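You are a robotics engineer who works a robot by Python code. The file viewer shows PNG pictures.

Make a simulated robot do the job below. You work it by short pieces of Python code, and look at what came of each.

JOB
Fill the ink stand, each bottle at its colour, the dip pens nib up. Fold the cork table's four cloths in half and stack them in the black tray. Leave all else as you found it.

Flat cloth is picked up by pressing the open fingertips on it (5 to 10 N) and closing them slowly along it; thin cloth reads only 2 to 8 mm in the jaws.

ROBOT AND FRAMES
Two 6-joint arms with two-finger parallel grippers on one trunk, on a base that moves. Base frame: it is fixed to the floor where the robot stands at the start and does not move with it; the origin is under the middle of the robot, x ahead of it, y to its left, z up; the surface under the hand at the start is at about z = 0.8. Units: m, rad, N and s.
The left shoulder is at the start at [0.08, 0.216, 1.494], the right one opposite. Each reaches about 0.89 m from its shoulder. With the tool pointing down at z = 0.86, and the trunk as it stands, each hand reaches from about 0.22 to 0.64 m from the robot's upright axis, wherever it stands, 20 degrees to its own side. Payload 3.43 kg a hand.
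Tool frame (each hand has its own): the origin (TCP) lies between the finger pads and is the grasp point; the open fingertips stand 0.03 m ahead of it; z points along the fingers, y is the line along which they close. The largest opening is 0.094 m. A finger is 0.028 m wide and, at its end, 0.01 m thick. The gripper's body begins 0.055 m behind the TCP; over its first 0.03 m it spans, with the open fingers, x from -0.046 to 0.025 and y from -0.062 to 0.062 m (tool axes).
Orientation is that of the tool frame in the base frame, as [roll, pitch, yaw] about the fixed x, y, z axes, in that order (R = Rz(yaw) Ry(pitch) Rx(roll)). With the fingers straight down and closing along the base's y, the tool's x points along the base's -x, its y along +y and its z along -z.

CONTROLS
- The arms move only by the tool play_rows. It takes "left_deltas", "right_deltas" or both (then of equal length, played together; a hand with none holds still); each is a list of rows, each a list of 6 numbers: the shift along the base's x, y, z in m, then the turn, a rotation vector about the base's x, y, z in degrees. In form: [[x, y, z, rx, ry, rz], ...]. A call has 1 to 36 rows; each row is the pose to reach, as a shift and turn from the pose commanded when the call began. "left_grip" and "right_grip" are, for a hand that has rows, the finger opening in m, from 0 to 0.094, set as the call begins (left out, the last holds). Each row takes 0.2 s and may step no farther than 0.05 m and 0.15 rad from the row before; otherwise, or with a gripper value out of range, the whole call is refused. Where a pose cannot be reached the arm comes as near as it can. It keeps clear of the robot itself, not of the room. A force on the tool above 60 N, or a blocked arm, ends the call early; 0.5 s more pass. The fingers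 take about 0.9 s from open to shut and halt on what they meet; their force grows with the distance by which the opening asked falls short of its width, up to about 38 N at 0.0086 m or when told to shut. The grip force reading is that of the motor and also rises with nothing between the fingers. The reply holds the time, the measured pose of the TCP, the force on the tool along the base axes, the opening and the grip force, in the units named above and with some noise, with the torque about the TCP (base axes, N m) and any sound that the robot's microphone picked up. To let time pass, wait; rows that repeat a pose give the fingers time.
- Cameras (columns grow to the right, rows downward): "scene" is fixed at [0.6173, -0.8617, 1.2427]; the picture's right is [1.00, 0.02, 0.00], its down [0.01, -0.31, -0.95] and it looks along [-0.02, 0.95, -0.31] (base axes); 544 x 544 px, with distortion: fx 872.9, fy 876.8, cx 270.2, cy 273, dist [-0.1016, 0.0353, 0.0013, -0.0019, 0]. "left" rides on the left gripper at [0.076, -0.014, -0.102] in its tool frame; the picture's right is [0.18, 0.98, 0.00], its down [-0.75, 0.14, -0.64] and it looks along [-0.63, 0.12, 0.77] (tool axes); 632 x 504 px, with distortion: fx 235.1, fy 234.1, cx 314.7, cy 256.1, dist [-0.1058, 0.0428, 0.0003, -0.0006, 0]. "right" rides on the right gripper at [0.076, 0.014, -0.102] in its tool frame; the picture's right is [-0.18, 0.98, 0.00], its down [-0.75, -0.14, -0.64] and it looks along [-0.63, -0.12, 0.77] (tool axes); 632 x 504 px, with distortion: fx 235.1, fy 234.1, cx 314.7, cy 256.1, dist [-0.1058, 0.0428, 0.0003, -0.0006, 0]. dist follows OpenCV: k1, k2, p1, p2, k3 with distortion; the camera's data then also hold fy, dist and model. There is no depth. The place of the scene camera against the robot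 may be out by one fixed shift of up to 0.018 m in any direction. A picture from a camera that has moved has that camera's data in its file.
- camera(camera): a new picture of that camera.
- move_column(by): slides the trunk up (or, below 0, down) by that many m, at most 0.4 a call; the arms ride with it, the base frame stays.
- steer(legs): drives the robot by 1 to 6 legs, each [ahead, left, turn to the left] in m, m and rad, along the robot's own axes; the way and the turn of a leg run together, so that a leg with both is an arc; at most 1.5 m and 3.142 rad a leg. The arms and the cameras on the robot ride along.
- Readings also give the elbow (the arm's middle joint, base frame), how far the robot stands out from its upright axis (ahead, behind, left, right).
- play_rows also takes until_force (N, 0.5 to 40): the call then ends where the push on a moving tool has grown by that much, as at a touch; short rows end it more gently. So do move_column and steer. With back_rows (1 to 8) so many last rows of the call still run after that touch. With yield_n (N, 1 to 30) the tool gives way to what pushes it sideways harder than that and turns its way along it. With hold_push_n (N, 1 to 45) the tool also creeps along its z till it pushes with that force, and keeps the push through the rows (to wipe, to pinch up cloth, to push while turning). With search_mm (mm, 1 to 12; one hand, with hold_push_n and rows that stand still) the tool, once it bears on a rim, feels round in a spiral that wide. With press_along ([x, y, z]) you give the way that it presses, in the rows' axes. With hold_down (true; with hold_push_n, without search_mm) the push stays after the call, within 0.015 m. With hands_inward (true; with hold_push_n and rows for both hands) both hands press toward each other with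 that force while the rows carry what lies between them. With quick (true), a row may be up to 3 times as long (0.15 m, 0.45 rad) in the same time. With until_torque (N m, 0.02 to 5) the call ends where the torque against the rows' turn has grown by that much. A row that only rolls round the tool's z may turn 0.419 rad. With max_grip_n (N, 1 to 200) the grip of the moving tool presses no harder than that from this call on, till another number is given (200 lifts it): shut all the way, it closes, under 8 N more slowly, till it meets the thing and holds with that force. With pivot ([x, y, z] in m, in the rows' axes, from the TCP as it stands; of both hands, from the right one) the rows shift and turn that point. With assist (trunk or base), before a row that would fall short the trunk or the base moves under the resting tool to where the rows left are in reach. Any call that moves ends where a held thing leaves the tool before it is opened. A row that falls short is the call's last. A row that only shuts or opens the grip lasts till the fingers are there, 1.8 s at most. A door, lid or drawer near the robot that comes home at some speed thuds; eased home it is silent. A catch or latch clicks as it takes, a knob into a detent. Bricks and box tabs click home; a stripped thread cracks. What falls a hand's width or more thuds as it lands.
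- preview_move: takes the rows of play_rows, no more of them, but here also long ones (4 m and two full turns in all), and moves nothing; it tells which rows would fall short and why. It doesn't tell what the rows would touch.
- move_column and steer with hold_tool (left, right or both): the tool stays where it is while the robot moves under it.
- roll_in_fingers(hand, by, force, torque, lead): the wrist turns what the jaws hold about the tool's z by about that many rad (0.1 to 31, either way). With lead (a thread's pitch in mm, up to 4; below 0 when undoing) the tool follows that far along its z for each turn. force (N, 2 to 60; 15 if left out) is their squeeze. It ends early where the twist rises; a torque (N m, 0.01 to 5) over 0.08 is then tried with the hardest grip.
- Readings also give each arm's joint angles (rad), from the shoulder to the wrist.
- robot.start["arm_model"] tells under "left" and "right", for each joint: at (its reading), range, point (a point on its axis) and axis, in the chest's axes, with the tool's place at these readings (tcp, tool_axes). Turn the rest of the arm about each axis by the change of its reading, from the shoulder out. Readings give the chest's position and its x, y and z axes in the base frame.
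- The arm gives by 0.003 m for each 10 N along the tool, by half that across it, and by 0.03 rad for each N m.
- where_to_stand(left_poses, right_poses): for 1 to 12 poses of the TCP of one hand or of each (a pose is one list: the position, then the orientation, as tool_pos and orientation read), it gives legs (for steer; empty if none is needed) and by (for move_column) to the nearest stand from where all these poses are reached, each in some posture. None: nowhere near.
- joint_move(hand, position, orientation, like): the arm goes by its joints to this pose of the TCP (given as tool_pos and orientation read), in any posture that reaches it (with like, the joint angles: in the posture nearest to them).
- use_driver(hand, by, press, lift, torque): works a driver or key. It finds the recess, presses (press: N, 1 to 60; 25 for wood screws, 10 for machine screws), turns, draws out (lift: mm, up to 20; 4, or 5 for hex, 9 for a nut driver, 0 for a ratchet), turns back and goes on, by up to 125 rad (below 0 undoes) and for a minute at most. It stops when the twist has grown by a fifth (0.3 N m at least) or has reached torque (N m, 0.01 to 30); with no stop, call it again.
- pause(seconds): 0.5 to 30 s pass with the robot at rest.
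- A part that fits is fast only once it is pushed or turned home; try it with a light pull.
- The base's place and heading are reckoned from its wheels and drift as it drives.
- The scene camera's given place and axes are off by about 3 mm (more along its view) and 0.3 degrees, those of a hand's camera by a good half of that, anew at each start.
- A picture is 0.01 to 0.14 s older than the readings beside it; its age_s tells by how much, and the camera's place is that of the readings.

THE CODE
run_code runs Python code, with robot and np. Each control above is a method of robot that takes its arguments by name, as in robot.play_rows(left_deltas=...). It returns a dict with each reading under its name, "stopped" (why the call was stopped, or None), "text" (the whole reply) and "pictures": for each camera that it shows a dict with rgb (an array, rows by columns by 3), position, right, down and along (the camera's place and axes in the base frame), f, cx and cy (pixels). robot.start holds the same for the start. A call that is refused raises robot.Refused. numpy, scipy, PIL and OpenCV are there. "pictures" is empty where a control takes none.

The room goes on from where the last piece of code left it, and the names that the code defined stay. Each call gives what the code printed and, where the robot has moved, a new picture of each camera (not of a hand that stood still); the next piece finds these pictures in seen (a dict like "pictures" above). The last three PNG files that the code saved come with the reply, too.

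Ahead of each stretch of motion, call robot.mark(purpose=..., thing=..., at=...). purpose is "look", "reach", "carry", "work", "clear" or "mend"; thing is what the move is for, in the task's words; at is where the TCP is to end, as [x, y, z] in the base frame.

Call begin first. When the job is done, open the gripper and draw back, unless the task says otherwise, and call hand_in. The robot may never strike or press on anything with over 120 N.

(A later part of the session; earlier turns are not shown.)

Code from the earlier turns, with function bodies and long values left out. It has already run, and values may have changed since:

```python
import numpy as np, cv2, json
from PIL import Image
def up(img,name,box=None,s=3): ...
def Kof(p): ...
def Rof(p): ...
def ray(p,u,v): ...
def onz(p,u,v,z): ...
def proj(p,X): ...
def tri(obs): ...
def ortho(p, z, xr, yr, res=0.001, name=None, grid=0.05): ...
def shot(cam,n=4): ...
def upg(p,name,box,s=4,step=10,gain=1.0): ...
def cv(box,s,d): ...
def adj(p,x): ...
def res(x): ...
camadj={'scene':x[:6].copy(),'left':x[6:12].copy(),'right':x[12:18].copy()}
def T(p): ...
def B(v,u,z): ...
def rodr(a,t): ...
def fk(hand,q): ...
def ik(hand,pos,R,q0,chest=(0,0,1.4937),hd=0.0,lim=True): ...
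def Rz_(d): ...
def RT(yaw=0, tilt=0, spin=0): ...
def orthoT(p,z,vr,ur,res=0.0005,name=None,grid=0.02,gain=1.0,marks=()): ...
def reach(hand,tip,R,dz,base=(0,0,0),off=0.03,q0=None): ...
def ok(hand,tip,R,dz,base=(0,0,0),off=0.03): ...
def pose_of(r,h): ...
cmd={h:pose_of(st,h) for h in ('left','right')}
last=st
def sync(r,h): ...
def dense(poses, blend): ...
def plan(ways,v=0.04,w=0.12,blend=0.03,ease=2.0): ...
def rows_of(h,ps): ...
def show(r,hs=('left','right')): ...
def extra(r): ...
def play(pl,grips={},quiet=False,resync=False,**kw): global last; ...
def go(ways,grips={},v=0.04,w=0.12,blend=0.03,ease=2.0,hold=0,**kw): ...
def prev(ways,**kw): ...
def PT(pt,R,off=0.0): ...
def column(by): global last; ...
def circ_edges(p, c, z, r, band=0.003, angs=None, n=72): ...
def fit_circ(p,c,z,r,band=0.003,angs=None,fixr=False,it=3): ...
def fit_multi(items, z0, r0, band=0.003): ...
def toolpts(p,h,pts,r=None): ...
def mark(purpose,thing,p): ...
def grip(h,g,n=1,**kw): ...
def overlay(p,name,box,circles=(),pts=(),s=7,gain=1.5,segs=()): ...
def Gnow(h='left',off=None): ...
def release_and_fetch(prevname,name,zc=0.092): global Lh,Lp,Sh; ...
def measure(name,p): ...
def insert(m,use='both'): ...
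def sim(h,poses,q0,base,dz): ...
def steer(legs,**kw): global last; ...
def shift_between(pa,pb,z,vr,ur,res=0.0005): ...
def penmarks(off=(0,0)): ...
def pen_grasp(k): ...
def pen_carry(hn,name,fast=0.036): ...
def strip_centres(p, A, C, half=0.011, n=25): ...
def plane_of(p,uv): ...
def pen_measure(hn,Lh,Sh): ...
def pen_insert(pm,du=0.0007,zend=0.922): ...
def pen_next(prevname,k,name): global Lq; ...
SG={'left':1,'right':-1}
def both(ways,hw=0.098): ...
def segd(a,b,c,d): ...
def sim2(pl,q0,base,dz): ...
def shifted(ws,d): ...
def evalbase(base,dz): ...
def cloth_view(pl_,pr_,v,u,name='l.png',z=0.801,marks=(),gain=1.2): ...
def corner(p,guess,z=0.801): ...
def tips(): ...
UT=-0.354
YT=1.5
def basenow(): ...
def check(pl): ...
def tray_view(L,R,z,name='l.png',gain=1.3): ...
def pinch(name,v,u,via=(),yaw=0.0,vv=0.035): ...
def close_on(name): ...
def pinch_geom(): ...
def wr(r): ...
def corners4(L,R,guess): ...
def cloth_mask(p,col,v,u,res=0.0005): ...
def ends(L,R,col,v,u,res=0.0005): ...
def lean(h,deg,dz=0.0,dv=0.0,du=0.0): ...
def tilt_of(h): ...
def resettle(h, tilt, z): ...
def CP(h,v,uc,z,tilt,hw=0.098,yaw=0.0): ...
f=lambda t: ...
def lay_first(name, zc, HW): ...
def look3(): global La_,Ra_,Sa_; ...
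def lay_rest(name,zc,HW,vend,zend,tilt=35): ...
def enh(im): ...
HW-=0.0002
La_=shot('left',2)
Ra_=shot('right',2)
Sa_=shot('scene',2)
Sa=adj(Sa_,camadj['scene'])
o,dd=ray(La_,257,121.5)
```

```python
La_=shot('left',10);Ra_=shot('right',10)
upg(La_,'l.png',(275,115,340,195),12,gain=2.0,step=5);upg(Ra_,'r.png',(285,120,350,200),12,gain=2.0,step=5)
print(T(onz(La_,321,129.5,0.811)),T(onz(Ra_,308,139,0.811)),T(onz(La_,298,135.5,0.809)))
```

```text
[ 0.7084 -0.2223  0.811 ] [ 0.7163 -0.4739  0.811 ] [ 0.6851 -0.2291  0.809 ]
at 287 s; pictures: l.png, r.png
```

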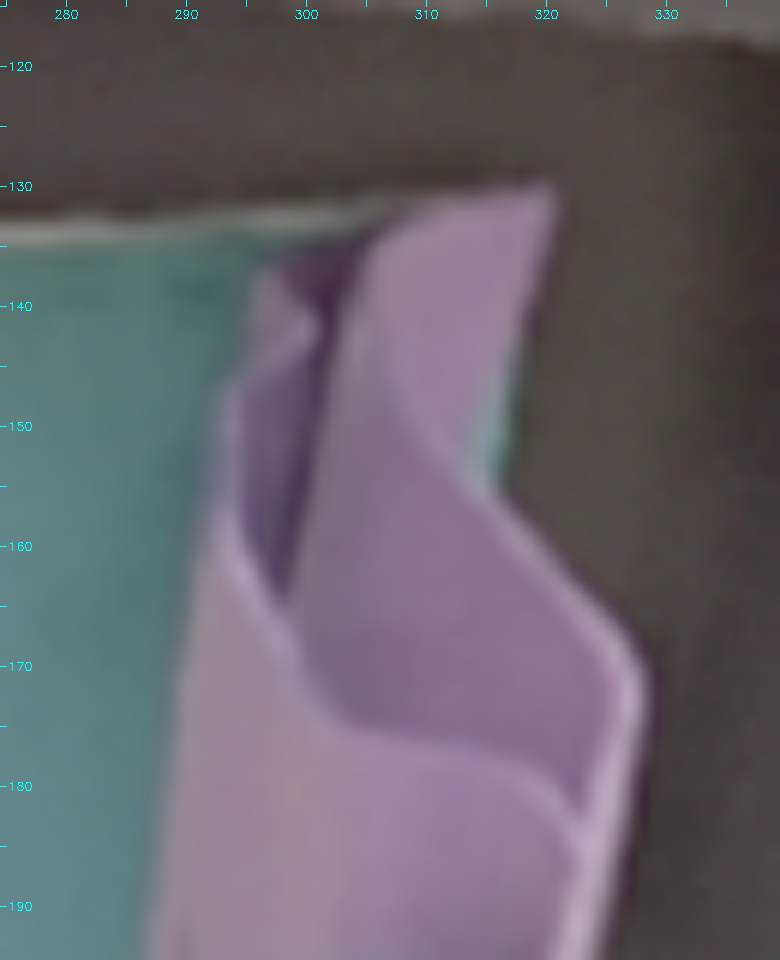

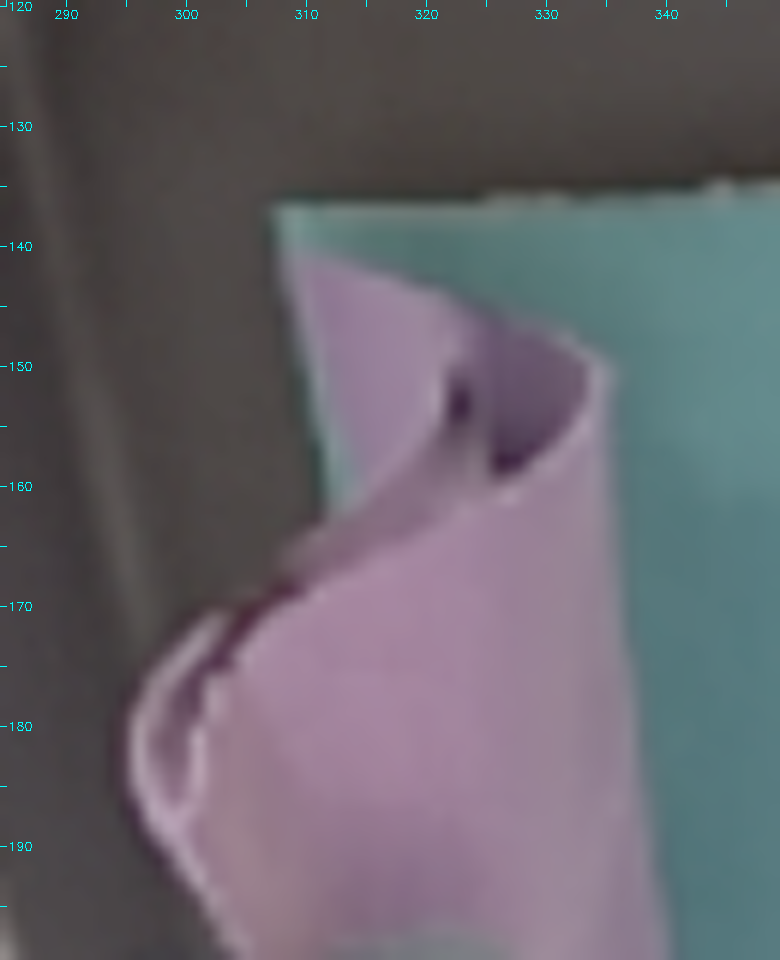

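```python
def lay_end(name,path,HW,tilt=36,out=(0.55,UT,0.915,24,YT)):
    mark('carry',name,CP('left',path[-1][0],UT,path[-1][1],tilt)[0])
    r=go(both([(v,UT,z,tilt,YT) for v,z in path],hw=HW),v=0.011,blend=0.008,ease=1.5)
    mark('clear',name,CP('left',*out[:4])[0])
    r=play({h:[cmd[h]] for h in SG},{'left':0.013,'right':0.013},quiet=True)
    v,z=path[-1]
    r=go(both([(v-0.024,UT,z+0.022,tilt,YT),out],hw=HW),v=0.016,blend=0.01,ease=1.5)
lay_end('purple cloth',[(0.644,0.871),(0.627,0.851),(0.609,0.838)],HW)
Sc_=shot('scene',2);Lc_=shot('left',2);Rc_=shot('right',2)
tray_view(Lc_,Rc_,0.813)
upg(Sc_,'s.png',(260,380,520,544),5,gain=1.2)
```

```text
t 289.4 stopped None
  left T [ 0.5884 -0.2565  0.8621] err [-0.509   0.3894 -0.1705] rot [0.17 0.26 0.01] F [1.6, -0.9, 0.8] gap 0.002 gf 38.1
  right T [ 0.5934 -0.4518  0.8625] err [-0.4984 -0.0472  0.2295] rot [-0.14  0.07  0.21] F [0.3, -1.2, 0.9] gap 0.0018 gf 38.2
   | left joints allow a turn about the tool's z of: [2.443, -3.491]
   | right joints allow a turn about the tool's z of: [5.061, -0.873]
t 292.3 stopped None
  left T [ 0.535  -0.2574  0.942 ] err [-0.0977 -0.5633 -0.4064] rot [0.12 0.22 0.18] F [1.2, 0.8, -2.1] gap 0.0129 gf 0.0
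  right T [ 0.5401 -0.4513  0.9417] err [-0.3872  0.4001 -0.7064] rot [-0.24  0.02 -0.07] F [-0.4, -1.0, -0.3] gap 0.0127 gf 0.1
   | left joints allow a turn about the tool's z of: [2.269, -3.665]
   | right joints allow a turn about the tool's z of: [4.887, -0.873]
at 292 s; pictures: scene, right, left, l.png, s.png
```

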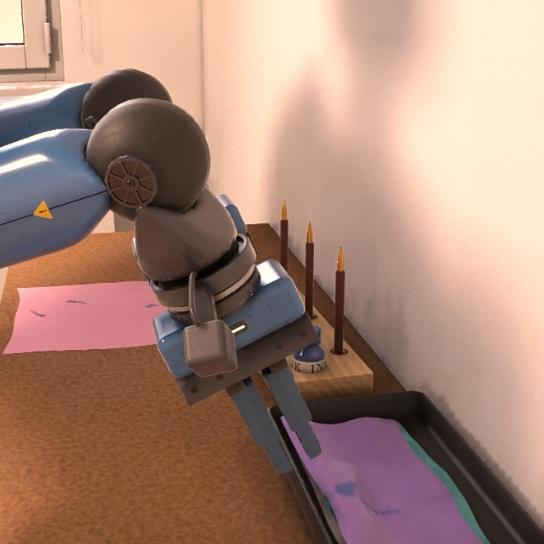

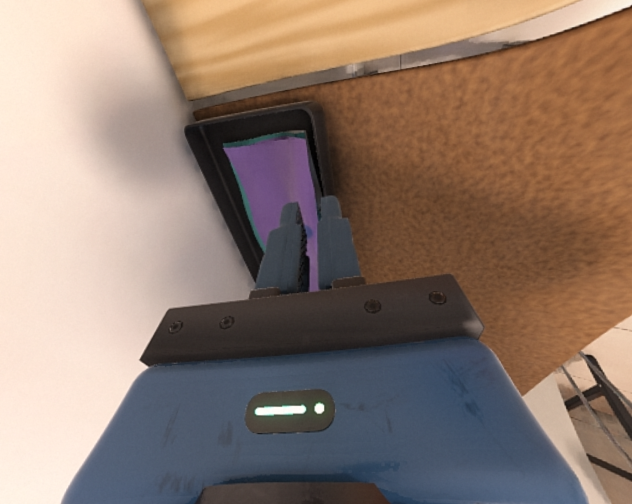

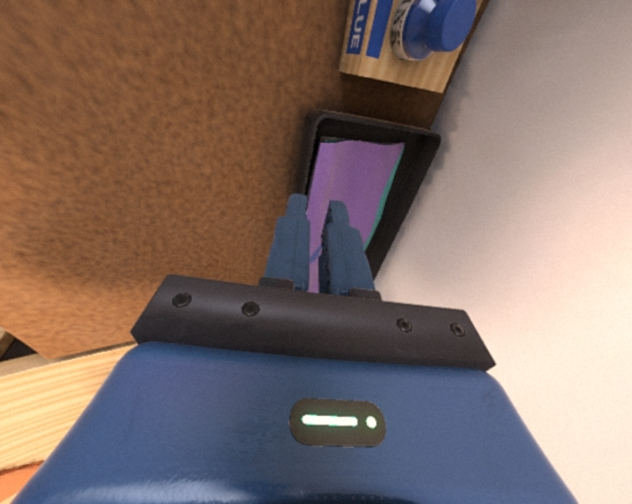

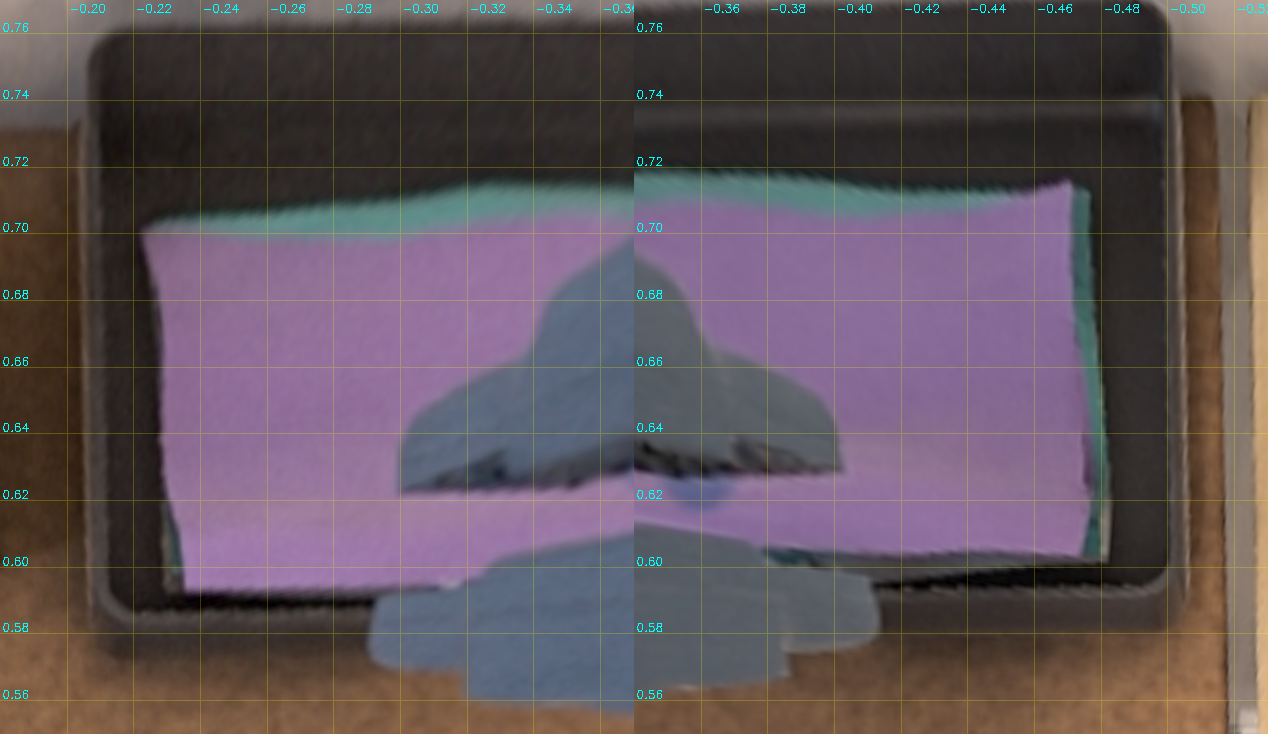

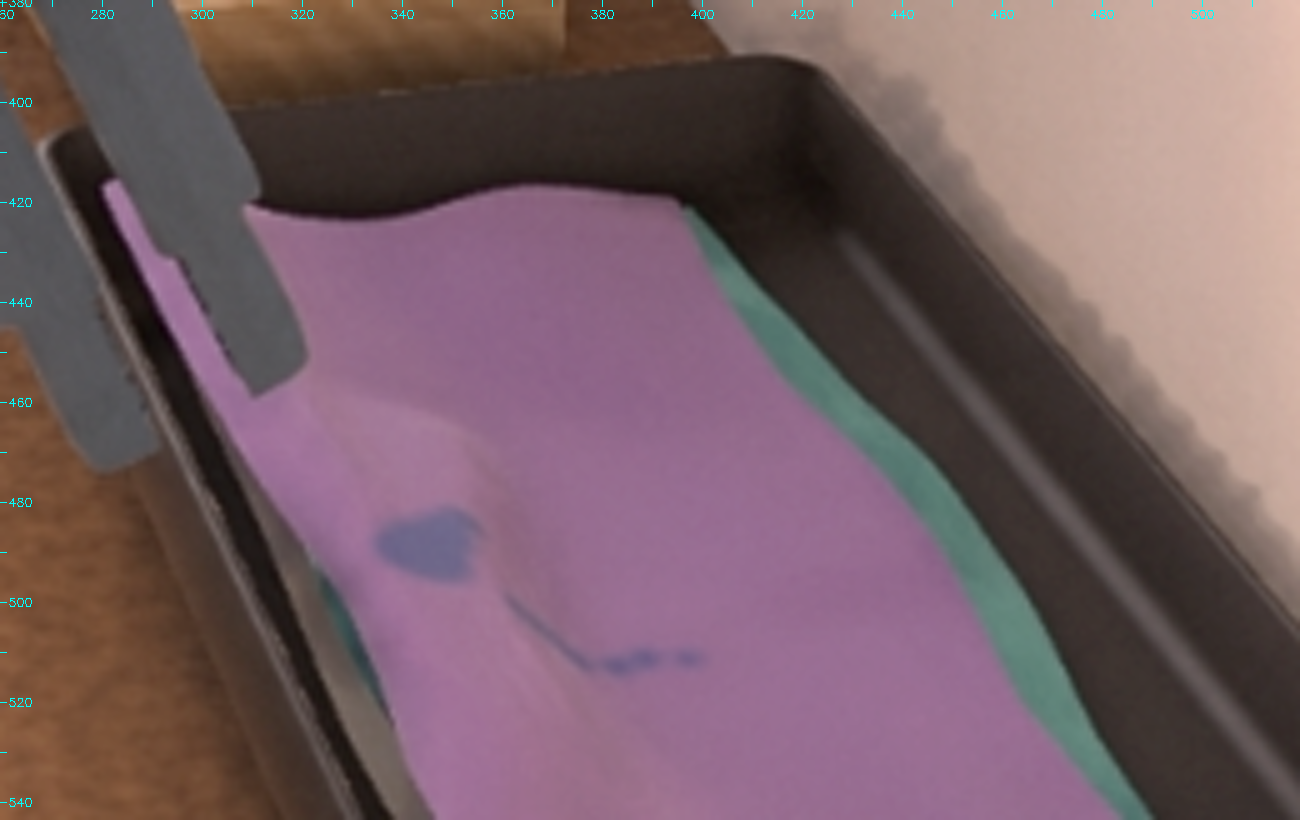

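```python
print(tips())
```

```text
{'left': array([ 0.5471, -0.257 ,  0.9146]), 'right': array([ 0.5522, -0.4511,  0.9143])}
at 292 s; pictures: none, as the robot has not moved
```

```python
S0=shot('scene',1);L0=shot('left',1);R0=shot('right',1)
Image.fromarray(S0['rgb']).resize((1088,1088),Image.LANCZOS).save('s.png')
Image.fromarray(L0['rgb']).resize((1264,1008),Image.LANCZOS).save('l.png')
Image.fromarray(R0['rgb']).resize((1264,1008),Image.LANCZOS).save('r.png')
print(last['robot x, y, heading'], last['chest position'])
```

```text
[0.0127, -0.0389, -0.005] [0.0112, -0.0418, 1.3936]
at 292 s; pictures: s.png, l.png, r.png
```

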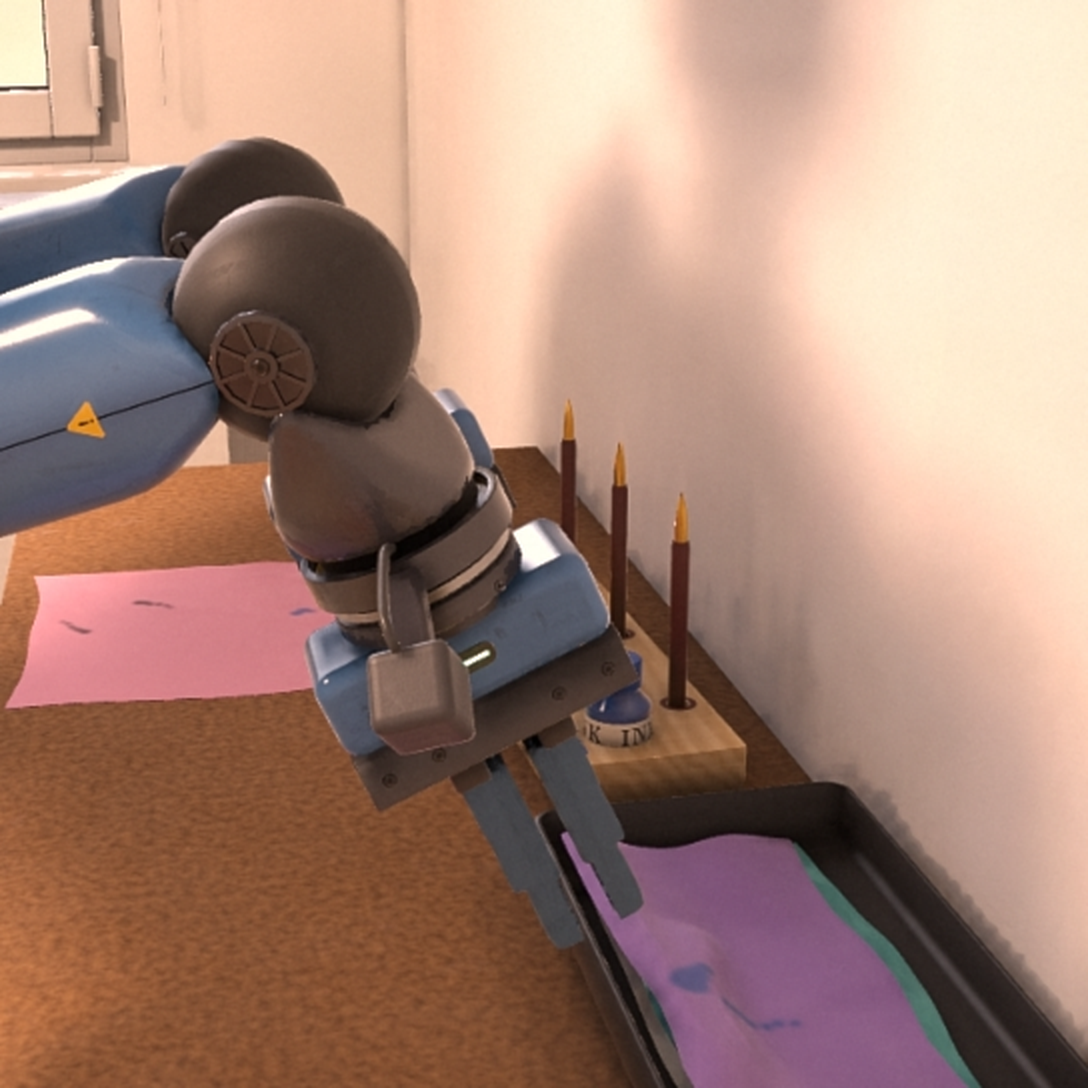

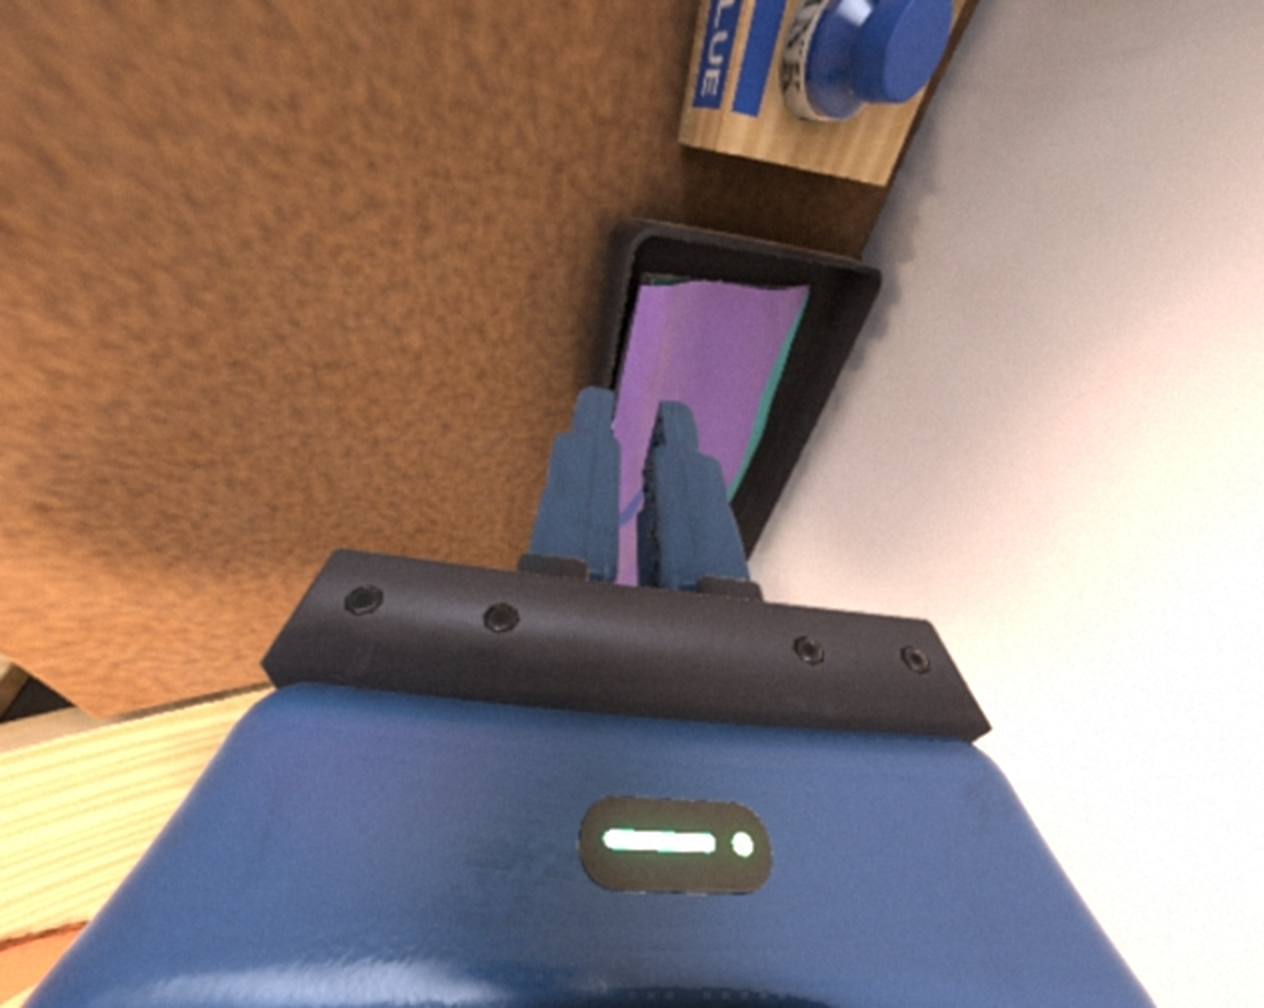

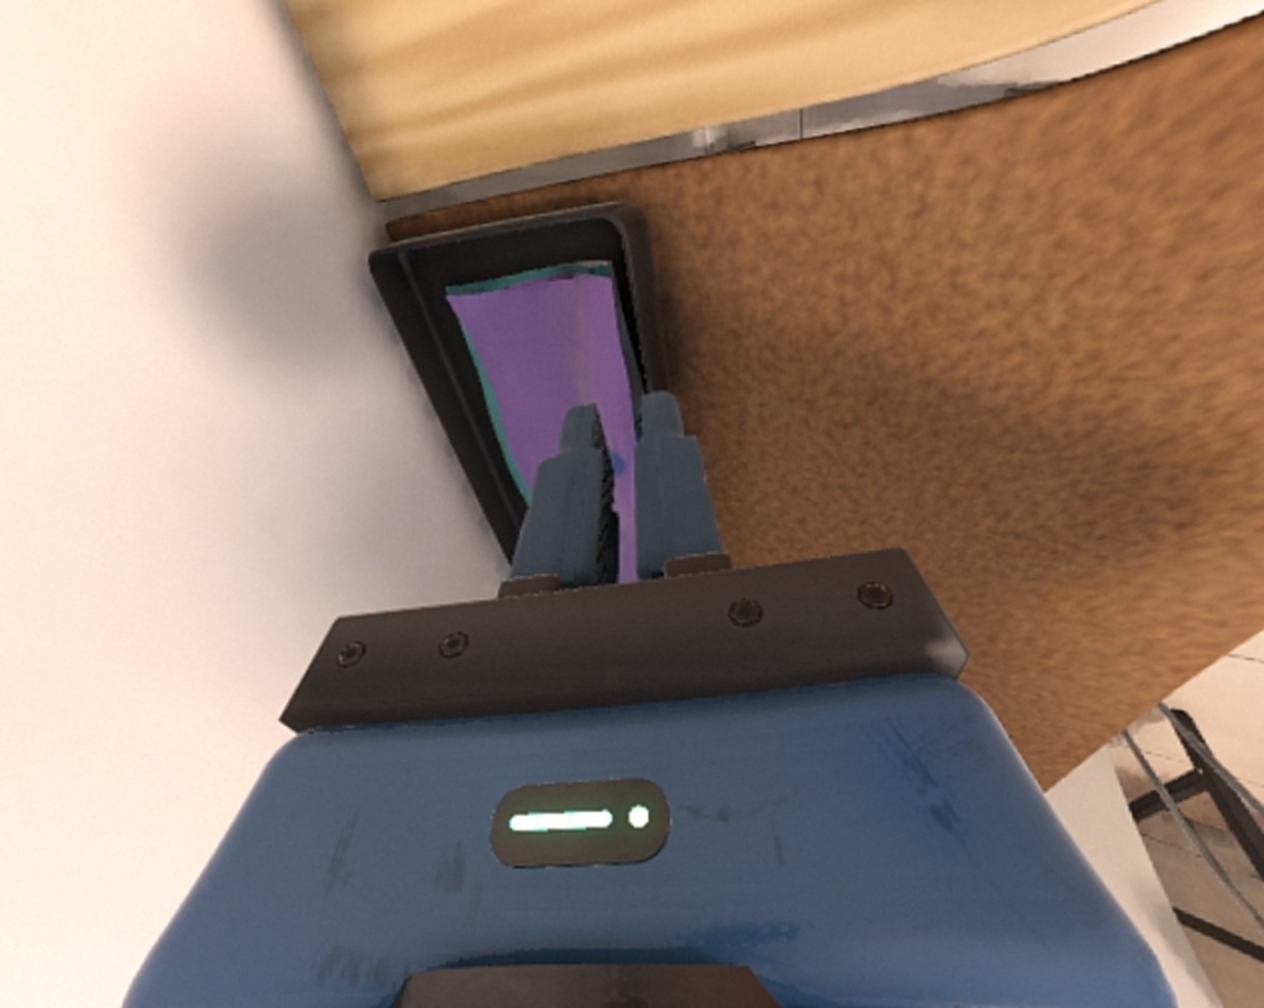

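```python
print(last['stands out'] if 'stands out' in last else [k for k in last])
for du in (0.0,0.05,0.08,0.10):
    d=B(0,du,0)
    ws=both([(0.47,-0.20,0.92,12,0),(0.42,0.169-du,0.87,0,0),(0.42,0.169-du,0.80,0,0)])
    pl=plan(ws,v=0.04,blend=0.04)
    print(du); check(pl)
```

```text
[0.65, 0.36, 0.33, 0.39]
0.0
n18 d0.180 | l e0.0000 elb1.35 w-1.92..-1.57 j7 2.0 step0.14 ez1.03 | r e0.0000 elb1.02 w-1.85..-1.51 j7 2.0 step0.15 ez1.04
every row is in reach
0.05
n16 d0.180 | l e0.0000 elb1.36 w-1.91..-1.57 j7 1.8 step0.14 ez1.03 | r e0.0000 elb1.20 w-1.85..-1.54 j7 2.0 step0.14 ez1.04
every row is in reach
0.08
n16 d0.180 | l e0.0000 elb1.35 w-1.91..-1.57 j7 1.7 step0.14 ez1.03 | r e0.0000 elb1.28 w-1.86..-1.53 j7 2.0 step0.12 ez1.04
every row is in reach
0.1
n15 d0.180 | l e0.0000 elb1.36 w-1.91..-1.57 j7 1.6 step0.14 ez1.03 | r e0.0000 elb1.33 w-1.86..-1.54 j7 2.0 step0.12 ez1.04
every row is in reach
at 292 s; pictures: scene
```

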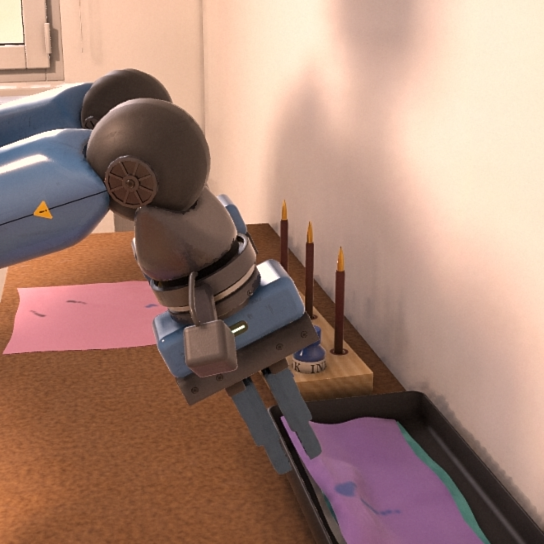

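```python
for uu in (0.169,0.18,0.19,0.20,0.22,0.25):
    ws=both([(0.47,-0.20,0.92,12,0),(0.42,uu,0.87,0,0),(0.42,uu,0.80,0,0)])
    pl=plan(ws,v=0.04,blend=0.04)
    print(uu); check(pl)
    b_,dz=basenow(); q,_=sim2(pl,{h:last[h+'_joint angles'] for h in SG},b_,dz); print(q)
print({h:last[h+'_joint angles'] for h in SG},{h:T(np.array(last[h+'_elbow'])) for h in SG})
print(robot.start['arm_model']['right'])
```

```text
0.169
n18 d0.180 | l e0.0000 elb1.35 w-1.92..-1.57 j7 2.0 step0.14 ez1.03 | r e0.0000 elb1.02 w-1.85..-1.51 j7 2.0 step0.15 ez1.04
every row is in reach
{'left': array([ 0.6083, -0.1138,  0.    ,  1.8176, -0.    , -1.7039, -1.9541]), 'right': array([-0.9473,  0.4894,  0.    ,  1.0199,  0.0001, -1.5095, -0.8484])}
0.18
n18 d0.180 | l e0.0000 elb1.35 w-1.92..-1.57 j7 2.0 step0.14 ez1.03 | r e0.0000 elb0.97 w-1.85..-1.49 j7 2.0 step0.16 ez1.04
every row is in reach
{'left': array([ 0.6402, -0.102 ,  0.    ,  1.806 , -0.    , -1.704 , -1.9861]), 'right': array([-0.963 ,  0.5176,  0.    ,  0.9731,  0.0001, -1.4909, -0.8327])}
0.19
n18 d0.177 | l e0.0000 elb1.36 w-1.92..-1.57 j7 2.0 step0.14 ez1.03 | r e0.0000 elb0.93 w-1.85..-1.47 j7 2.0 step0.17 ez1.04
every row is in reach
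{'left': array([ 0.6685, -0.0906,  0.    ,  1.7945, -0.    , -1.7039, -2.0143]), 'right': array([-0.9769,  0.5448,  0.    ,  0.9271,  0.0001, -1.4721, -0.8188])}
0.2
n18 d0.175 | l e0.0000 elb1.36 w-1.92..-1.57 j7 2.0 step0.14 ez1.03 | r e0.0000 elb0.88 w-1.85..-1.45 j7 2.0 step0.18 ez1.04
every row is in reach
{'left': array([ 0.696 , -0.0785,  0.    ,  1.7821, -0.    , -1.7037, -2.0419]), 'right': array([-0.9904,  0.5739,  0.    ,  0.8771,  0.0001, -1.4512, -0.8052])}
0.22
n19 d0.170 | l e0.0000 elb1.35 w-1.92..-1.57 j7 2.1 step0.14 ez1.03 | r e0.0000 elb0.76 w-1.85..-1.40 j7 2.0 step0.19 ez1.04
right hand would fall short: row 17, 18, 19 (row 17: the arm would meet the robot's body; short by 0.03 m and 0.0 rad; no clear posture reaches the last pose from here; it does with the base 0.0 m ahead and 0.45 to the left; with assist the robot looks for a place from which the rows are in reach)
{'left': array([ 0.7488, -0.0522,  0.    ,  1.7548, -0.    , -1.7026, -2.0947]), 'right': array([-1.0165,  0.6398,  0.    ,  0.7607,  0.0001, -1.4006, -0.7791])}
0.25
n20 d0.162 | l e0.0000 elb1.35 w-1.92..-1.57 j7 2.2 step0.14 ez1.03 | r e0.0000 elb0.50 w-1.84..-1.28 j7 2.0 step0.23 ez1.04
right hand would fall short: row 17, 18, 19, 20 (row 17: the arm would meet the robot's body; short by 0.028 m and 0.017 rad; no clear posture reaches the last pose from here; it does with the base -0.1 m ahead and 0.0 to the left and the trunk moved by -0.3; with assist the robot looks for a place from which the rows are in reach)
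{'left': array([ 0.8223, -0.0084,  0.    ,  1.7073, -0.0001, -1.699 , -2.1682]), 'right': array([-1.0532,  0.7803,  0.    ,  0.4967,  0.0001, -1.2771, -0.7424])}
{'left': [-0.677, 0.497, 0.0, 1.306, -0.332, -1.55, -0.675], 'right': [0.18, 0.321, 0.0, 1.58, 0.168, -1.517, -1.977]} {'left': array([ 0.2546, -0.0118,  1.093 ]), 'right': array([ 0.1691, -0.3298,  1.062 ])}
{'at': [-0.29007, 0.10978, 0.0, 1.8504, -0.00017, -1.95966, 0.29025], 'range': [[-1.8675, 1.8675], [-1.15192, 2.16421], [0.0, 0.0], [0.03491, 2.56563], [-2.86234, 2.86234], [-2.00713, 2.00713], [-3.00197, 3.00197]], 'point': [[0.0797, -0.2157, 0.1021], [0.0797, -0.2157, 0.0002], [0.0911, -0.2123, -0.1079], [0.1531, -0.1938, -0.356], [0.2566, -0.1629, -0.3516], [0.448, -0.1058, -0.2696], [0.4481, -0.1058, -0.3396]], 'axis': [[0.0002, 0.0001, -1.0], [0.286, -0.9582, 0.0], [0.0, 0.0, 0.0], [0.286, -0.9582, 0.0], [0.8864, 0.2646, 0.3799], [0.2859, -0.9582, 0.0002], [0.0007, 0.0001, -1.0]], 'slides': [False, False, False, False, False, False, False], 'tcp': [0.4482, -0.1058, -0.4746], 'tool_axes': [[-1.0, 0.0002, -0.0007], [0.0002, 1.0, 0.0001], [0.0007, 0.0001, -1.0]]}
at 292 s; pictures: scene
```

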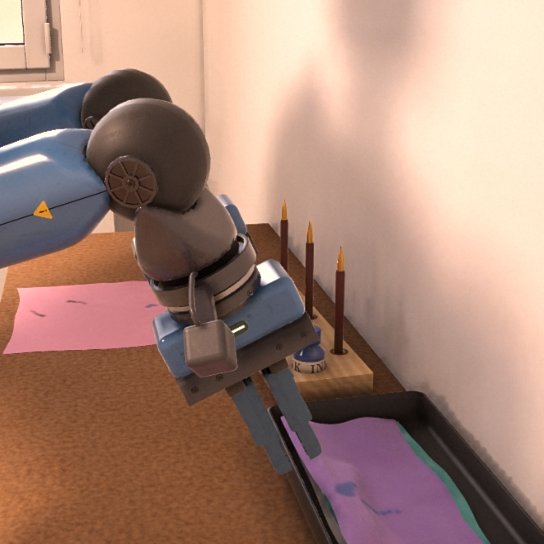

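```python
def pv(ws_list,v=0.05):
    pl=plan(both(ws_list),v=v,w=0.14,blend=0.005,ease=0.5)
    return check(pl)
for uu,zz in ((0.169,0.87),(0.169,0.92),(0.169,0.96),(0.185,0.87),(0.185,0.92),(0.2,0.87),(0.2,0.92),(0.15,0.97),(0.169,0.97)):
    print(uu,zz); pv([(0.47,-0.20,0.92,12,0),(0.42,uu-0.03,0.85,0,0),(0.42,uu,0.80,0,0),(0.42,uu,zz,0,0)])
print('carry')
pv([(0.42,0.13,0.85,0,0),(0.42,0.169,0.80,0,0),(0.42,0.169,0.87,0,0),(0.44,0.14,0.968,10,0),(0.47,-0.2,0.975,24,0),(0.56,UT,0.975,34,YT)])
```

```text
0.169 0.87
n14 d0.182 | l e0.0000 elb1.46 w-1.93..-1.63 j7 2.0 step0.17 ez1.03 | r e0.0000 elb1.11 w-1.83..-1.57 j7 1.9 step0.21 ez1.04
every row is in reach
0.169 0.92
n15 d0.182 | l e0.0303 elb1.46 w-2.01..-1.63 j7 2.0 step0.17 ez1.03 | r e0.0000 elb1.11 w-1.88..-1.57 j7 1.9 step0.22 ez1.04
left hand would fall short: row 15 (row 15: joint 5 at its end (1 is at the shoulder); short by 0.023 m and 0.0 rad; the last pose is in reach with the trunk moved by 0.05 m; with assist the robot looks for a place from which the rows are in reach)
0.169 0.96
n16 d0.182 | l e0.0853 elb1.46 w-2.01..-1.62 j7 2.0 step0.17 ez1.03 | r e0.0000 elb1.14 w-1.99..-1.58 j7 1.9 step0.21 ez1.04
left hand would fall short: row 15, 16 (row 15: joint 5 at its end (1 is at the shoulder); short by 0.028 m and 0.0 rad; the last pose is in reach with the trunk moved by 0.1 m; with assist the robot looks for a place from which the rows are in reach)
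0.185 0.87
n14 d0.178 | l e0.0000 elb1.47 w-1.92..-1.63 j7 2.0 step0.18 ez1.03 | r e0.0000 elb1.06 w-1.83..-1.56 j7 1.9 step0.23 ez1.04
every row is in reach
0.185 0.92
n15 d0.178 | l e0.0297 elb1.47 w-2.01..-1.63 j7 2.0 step0.18 ez1.03 | r e0.0000 elb1.06 w-1.86..-1.56 j7 1.9 step0.23 ez1.04
left hand would fall short: row 15 (row 15: joint 5 at its end (1 is at the shoulder); short by 0.023 m and 0.0 rad; the last pose is in reach with the trunk moved by 0.05 m; with assist the robot looks for a place from which the rows are in reach)
0.2 0.87
n14 d0.175 | l e0.0000 elb1.47 w-1.92..-1.63 j7 2.0 step0.18 ez1.03 | r e0.0000 elb1.01 w-1.83..-1.54 j7 1.9 step0.24 ez1.04
every row is in reach
0.2 0.92
n15 d0.175 | l e0.0291 elb1.47 w-2.01..-1.63 j7 2.0 step0.18 ez1.03 | r e0.0000 elb1.01 w-1.84..-1.54 j7 1.9 step0.24 ez1.04
left hand would fall short: row 15 (row 15: joint 5 at its end (1 is at the shoulder); short by 0.023 m and 0.0 rad; the last pose is in reach with the trunk moved by 0.05 m; with assist the robot looks for a place from which the rows are in reach)
0.15 0.97
n16 d0.183 | l e0.1019 elb1.46 w-2.01..-1.62 j7 1.9 step0.17 ez1.03 | r e0.0135 elb1.14 w-2.01..-1.57 j7 1.9 step0.21 ez1.04
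left hand would fall short: row 15, 16 (row 15: joint 5 at its end (1 is at the shoulder); short by 0.038 m and 0.0 rad; the last pose is in reach with the trunk moved by 0.1 m; with assist the robot looks for a place from which the rows are in reach)
right hand would fall short: row 16 (row 16: joint 5 at its end (1 is at the shoulder); short by 0.012 m and 0.0 rad; no clear posture reaches the last pose from here; with assist the robot looks for a place from which the rows are in reach)
0.169 0.97
n16 d0.182 | l e0.1005 elb1.46 w-2.01..-1.63 j7 2.0 step0.18 ez1.03 | r e0.0049 elb1.10 w-2.01..-1.56 j7 1.9 step0.22 ez1.04
left hand would fall short: row 15, 16 (row 15: joint 5 at its end (1 is at the shoulder); short by 0.037 m and 0.0 rad; the last pose is in reach with the trunk moved by 0.1 m; with assist the robot looks for a place from which the rows are in reach)
right hand would fall short: row 16 (row 16: joint 5 at its end (1 is at the shoulder); short by 0.004 m and 0.0 rad; no clear posture reaches the last pose from here; with assist the robot looks for a place from which the rows are in reach)
carry
n26 d0.179 | l e0.0208 elb1.45 w-2.01..-1.58 j7 2.0 step0.19 ez1.03 | r e0.0000 elb1.08 w-1.94..-1.50 j7 2.0 step0.19 ez1.04
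left hand would fall short: row 15, 16 (row 15: joint 5 at its end (1 is at the shoulder); short by 0.027 m and 0.035 rad; another posture of the arm reaches the last pose; with assist the robot looks for a place from which the rows are in reach)
at 292 s; pictures: scene
```

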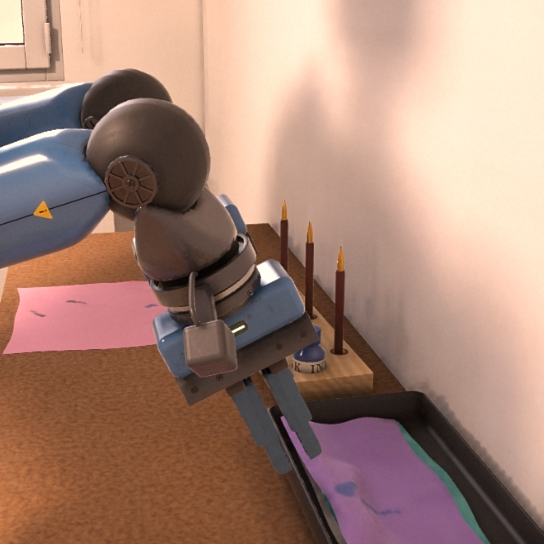

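```python
for t1 in (16,20):
    print('carry',t1)
    pv([(0.42,0.13,0.85,0,0),(0.42,0.169,0.80,0,0),(0.42,0.169,0.865,2,0),(0.45,0.15,0.955,t1,0),(0.48,-0.22,0.97,28,0),(0.56,UT,0.975,34,YT)])
print('approach')
ws=both([(0.46,-0.22,0.905,12,0),(0.42,0.169,0.865,0,0)])
pl=plan(ws,v=0.04,blend=0.05); check(pl)
```

```text
carry 16
n26 d0.179 | l e0.0000 elb1.45 w-1.91..-1.58 j7 2.0 step0.19 ez1.03 | r e0.0000 elb1.08 w-1.82..-1.50 j7 2.0 step0.19 ez1.03
every row is in reach
carry 20
n26 d0.179 | l e0.0000 elb1.45 w-1.88..-1.58 j7 2.0 step0.20 ez1.03 | r e0.0000 elb1.12 w-1.77..-1.50 j7 2.0 step0.19 ez1.03
every row is in reach
approach
n16 d0.180 | l e0.0000 elb1.35 w-1.91..-1.57 j7 2.0 step0.14 ez1.03 | r e0.0000 elb1.25 w-1.83..-1.53 j7 2.0 step0.11 ez1.04
every row is in reach
at 292 s; pictures: scene
```

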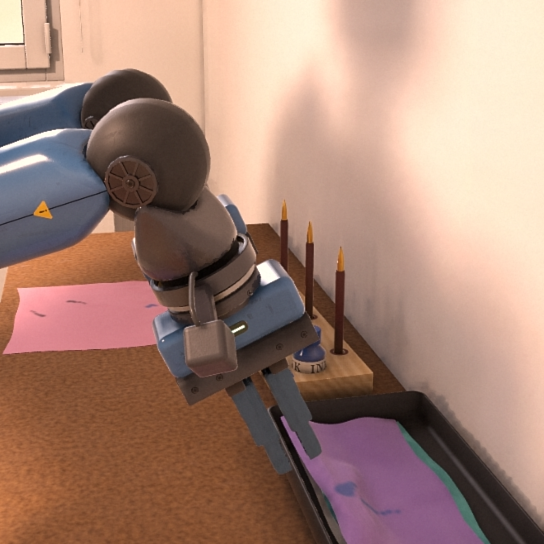

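```python
mark('reach','pink cloth',CP('left',0.42,0.169,0.803,0)[0])
r=play(pl,{'left':0.035,'right':0.035})
Lp=shot('left',1);Rp=shot('right',1)
print(tips())
cloth_view(Lp,Rp,0.42,0.169,'l.png',marks=[(0.42,0.267,0.003),(0.42,0.071,0.003)])
print(ends(Lp,Rp,'pink',0.42,0.169))
```

```text
t 296.5 stopped None
  left T [0.4198 0.2668 0.8946] err [-0.1408 -0.1899 -0.4   ] rot [ 0.21 -0.16 -0.1 ] F [1.4, -1.7, -1.3] gap 0.0348 gf 0.1
  right T [0.4198 0.0708 0.8942] err [-0.1969 -0.2103 -0.8   ] rot [-0.09 -0.11  0.11] F [0.0, -1.3, 1.6] gap 0.0348 gf 0.1
   | left joints allow a turn about the tool's z of: [1.047, -4.887]
   | right joints allow a turn about the tool's z of: [3.84, -2.094]
{'left': array([0.4199, 0.2669, 0.8646]), 'right': array([0.4198, 0.0708, 0.8642])}
[[0.2965 0.5455]
 [0.299  0.5465]]
at 297 s; pictures: scene, right, left, l.png
```

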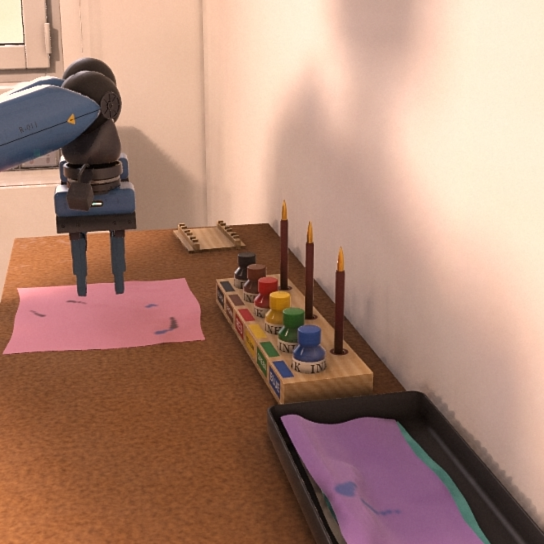

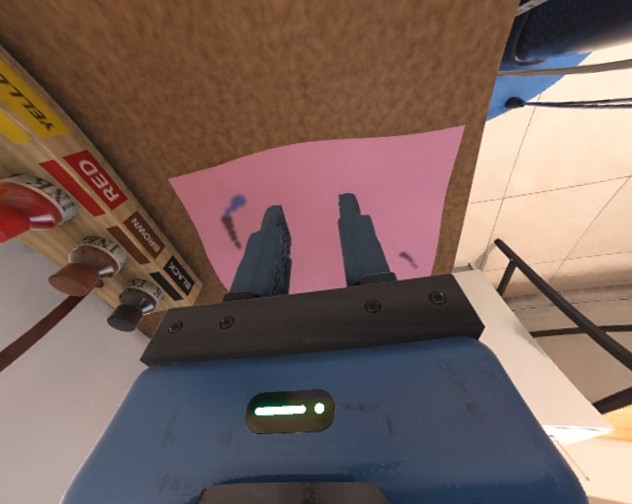

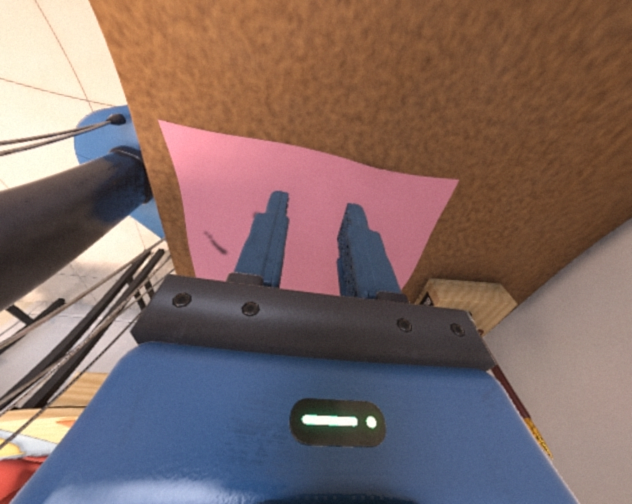

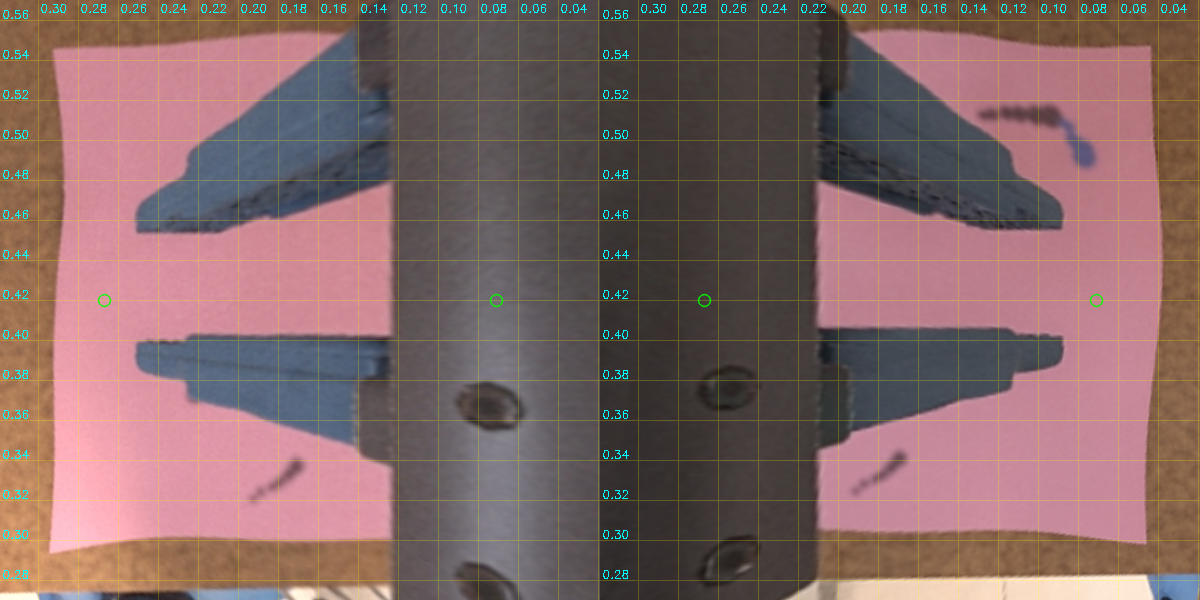

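```python
v0,u0=0.4212,0.165
pl=plan(both([(v0,u0,0.83,0),(v0,u0,0.804,0)]),v=0.016,blend=0.01,ease=1.5)
assert check(pl)
mark('reach','pink cloth',CP('left',v0,u0,0.803,0)[0])
r=play(pl); assert r['stopped'] is None
mark('work','pink cloth',CP('left',v0,u0,0.801,0)[0])
r=play({h:[cmd[h]]*5 for h in SG},hold_push_n=7,resync=True)
print(tips())
if r['stopped'] is None and all(tips()[h][2]<0.8045 for h in SG):
    r=play({h:[cmd[h]]*6 for h in SG},{'left':0,'right':0},hold_push_n=7,max_grip_n=30,resync=True)
print(tips())
Lq=shot('left',1);Rq=shot('right',1)
cloth_view(Lq,Rq,0.42,0.165,'l.png')
e=ends(Lq,Rq,'pink',0.42,0.165); print(e)
```

```text
n6 d0.182 | l e0.0000 elb1.83 w-1.90..-1.72 j7 2.0 step0.04 ez1.03 | r e0.0000 elb1.05 w-1.71..-1.53 j7 0.9 step0.05 ez1.09
every row is in reach
t 298.2 stopped None
  left T [0.4211 0.2633 0.8342] err [-0.1845  0.252   0.2   ] rot [ 0.21 -0.16 -0.1 ] F [1.6, -0.5, -0.1] gap 0.0348 gf 0.0
  right T [0.421  0.0671 0.8331] err [-0.2405  0.0316 -0.9   ] rot [-0.15 -0.13  0.11] F [0.3, 0.5, 2.0] gap 0.0348 gf 0.1
   | left joints allow a turn about the tool's z of: [1.047, -4.887]
   | right joints allow a turn about the tool's z of: [3.84, -2.094]
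t 299.3 stopped None
  left T [0.4205 0.2629 0.8311] err [-0.6845 -0.248  -2.9   ] rot [ 0.3  -0.03 -0.1 ] F [0.3, -1.1, 6.9] gap 0.0348 gf 0.2
  right T [0.421  0.067  0.8314] err [-0.1405 -0.0684 -2.6   ] rot [-0.09 -0.11  0.11] F [1.2, 1.4, 7.9] gap 0.0348 gf 0.1
   | left joints allow a turn about the tool's z of: [1.047, -4.887]
   | right joints allow a turn about the tool's z of: [3.84, -2.094]
{'left': array([0.4205, 0.2631, 0.8011]), 'right': array([0.4211, 0.0669, 0.8014])}
t 301.9 stopped None
  left T [0.421  0.2624 0.8311] err [ 0.6 -0.4  0. ] rot [-0.04  0.18  0.  ] F [-1.1, -1.9, 7.3] gap 0.002 gf 38.1
  right T [0.4211 0.0677 0.8317] err [-0.1  0.7  0.3] rot [ 0.42 -0.02  0.11] F [0.5, 2.2, 5.0] gap 0.002 gf 37.3
   | left joints allow a turn about the tool's z of: [1.047, -4.887]
   | right joints allow a turn about the tool's z of: [3.84, -2.094]
{'left': array([0.4209, 0.2625, 0.8011]), 'right': array([0.4212, 0.0678, 0.8017])}
[[0.308 0.53 ]
 [0.313 0.53 ]]
at 302 s; pictures: scene, right, left, l.png
```

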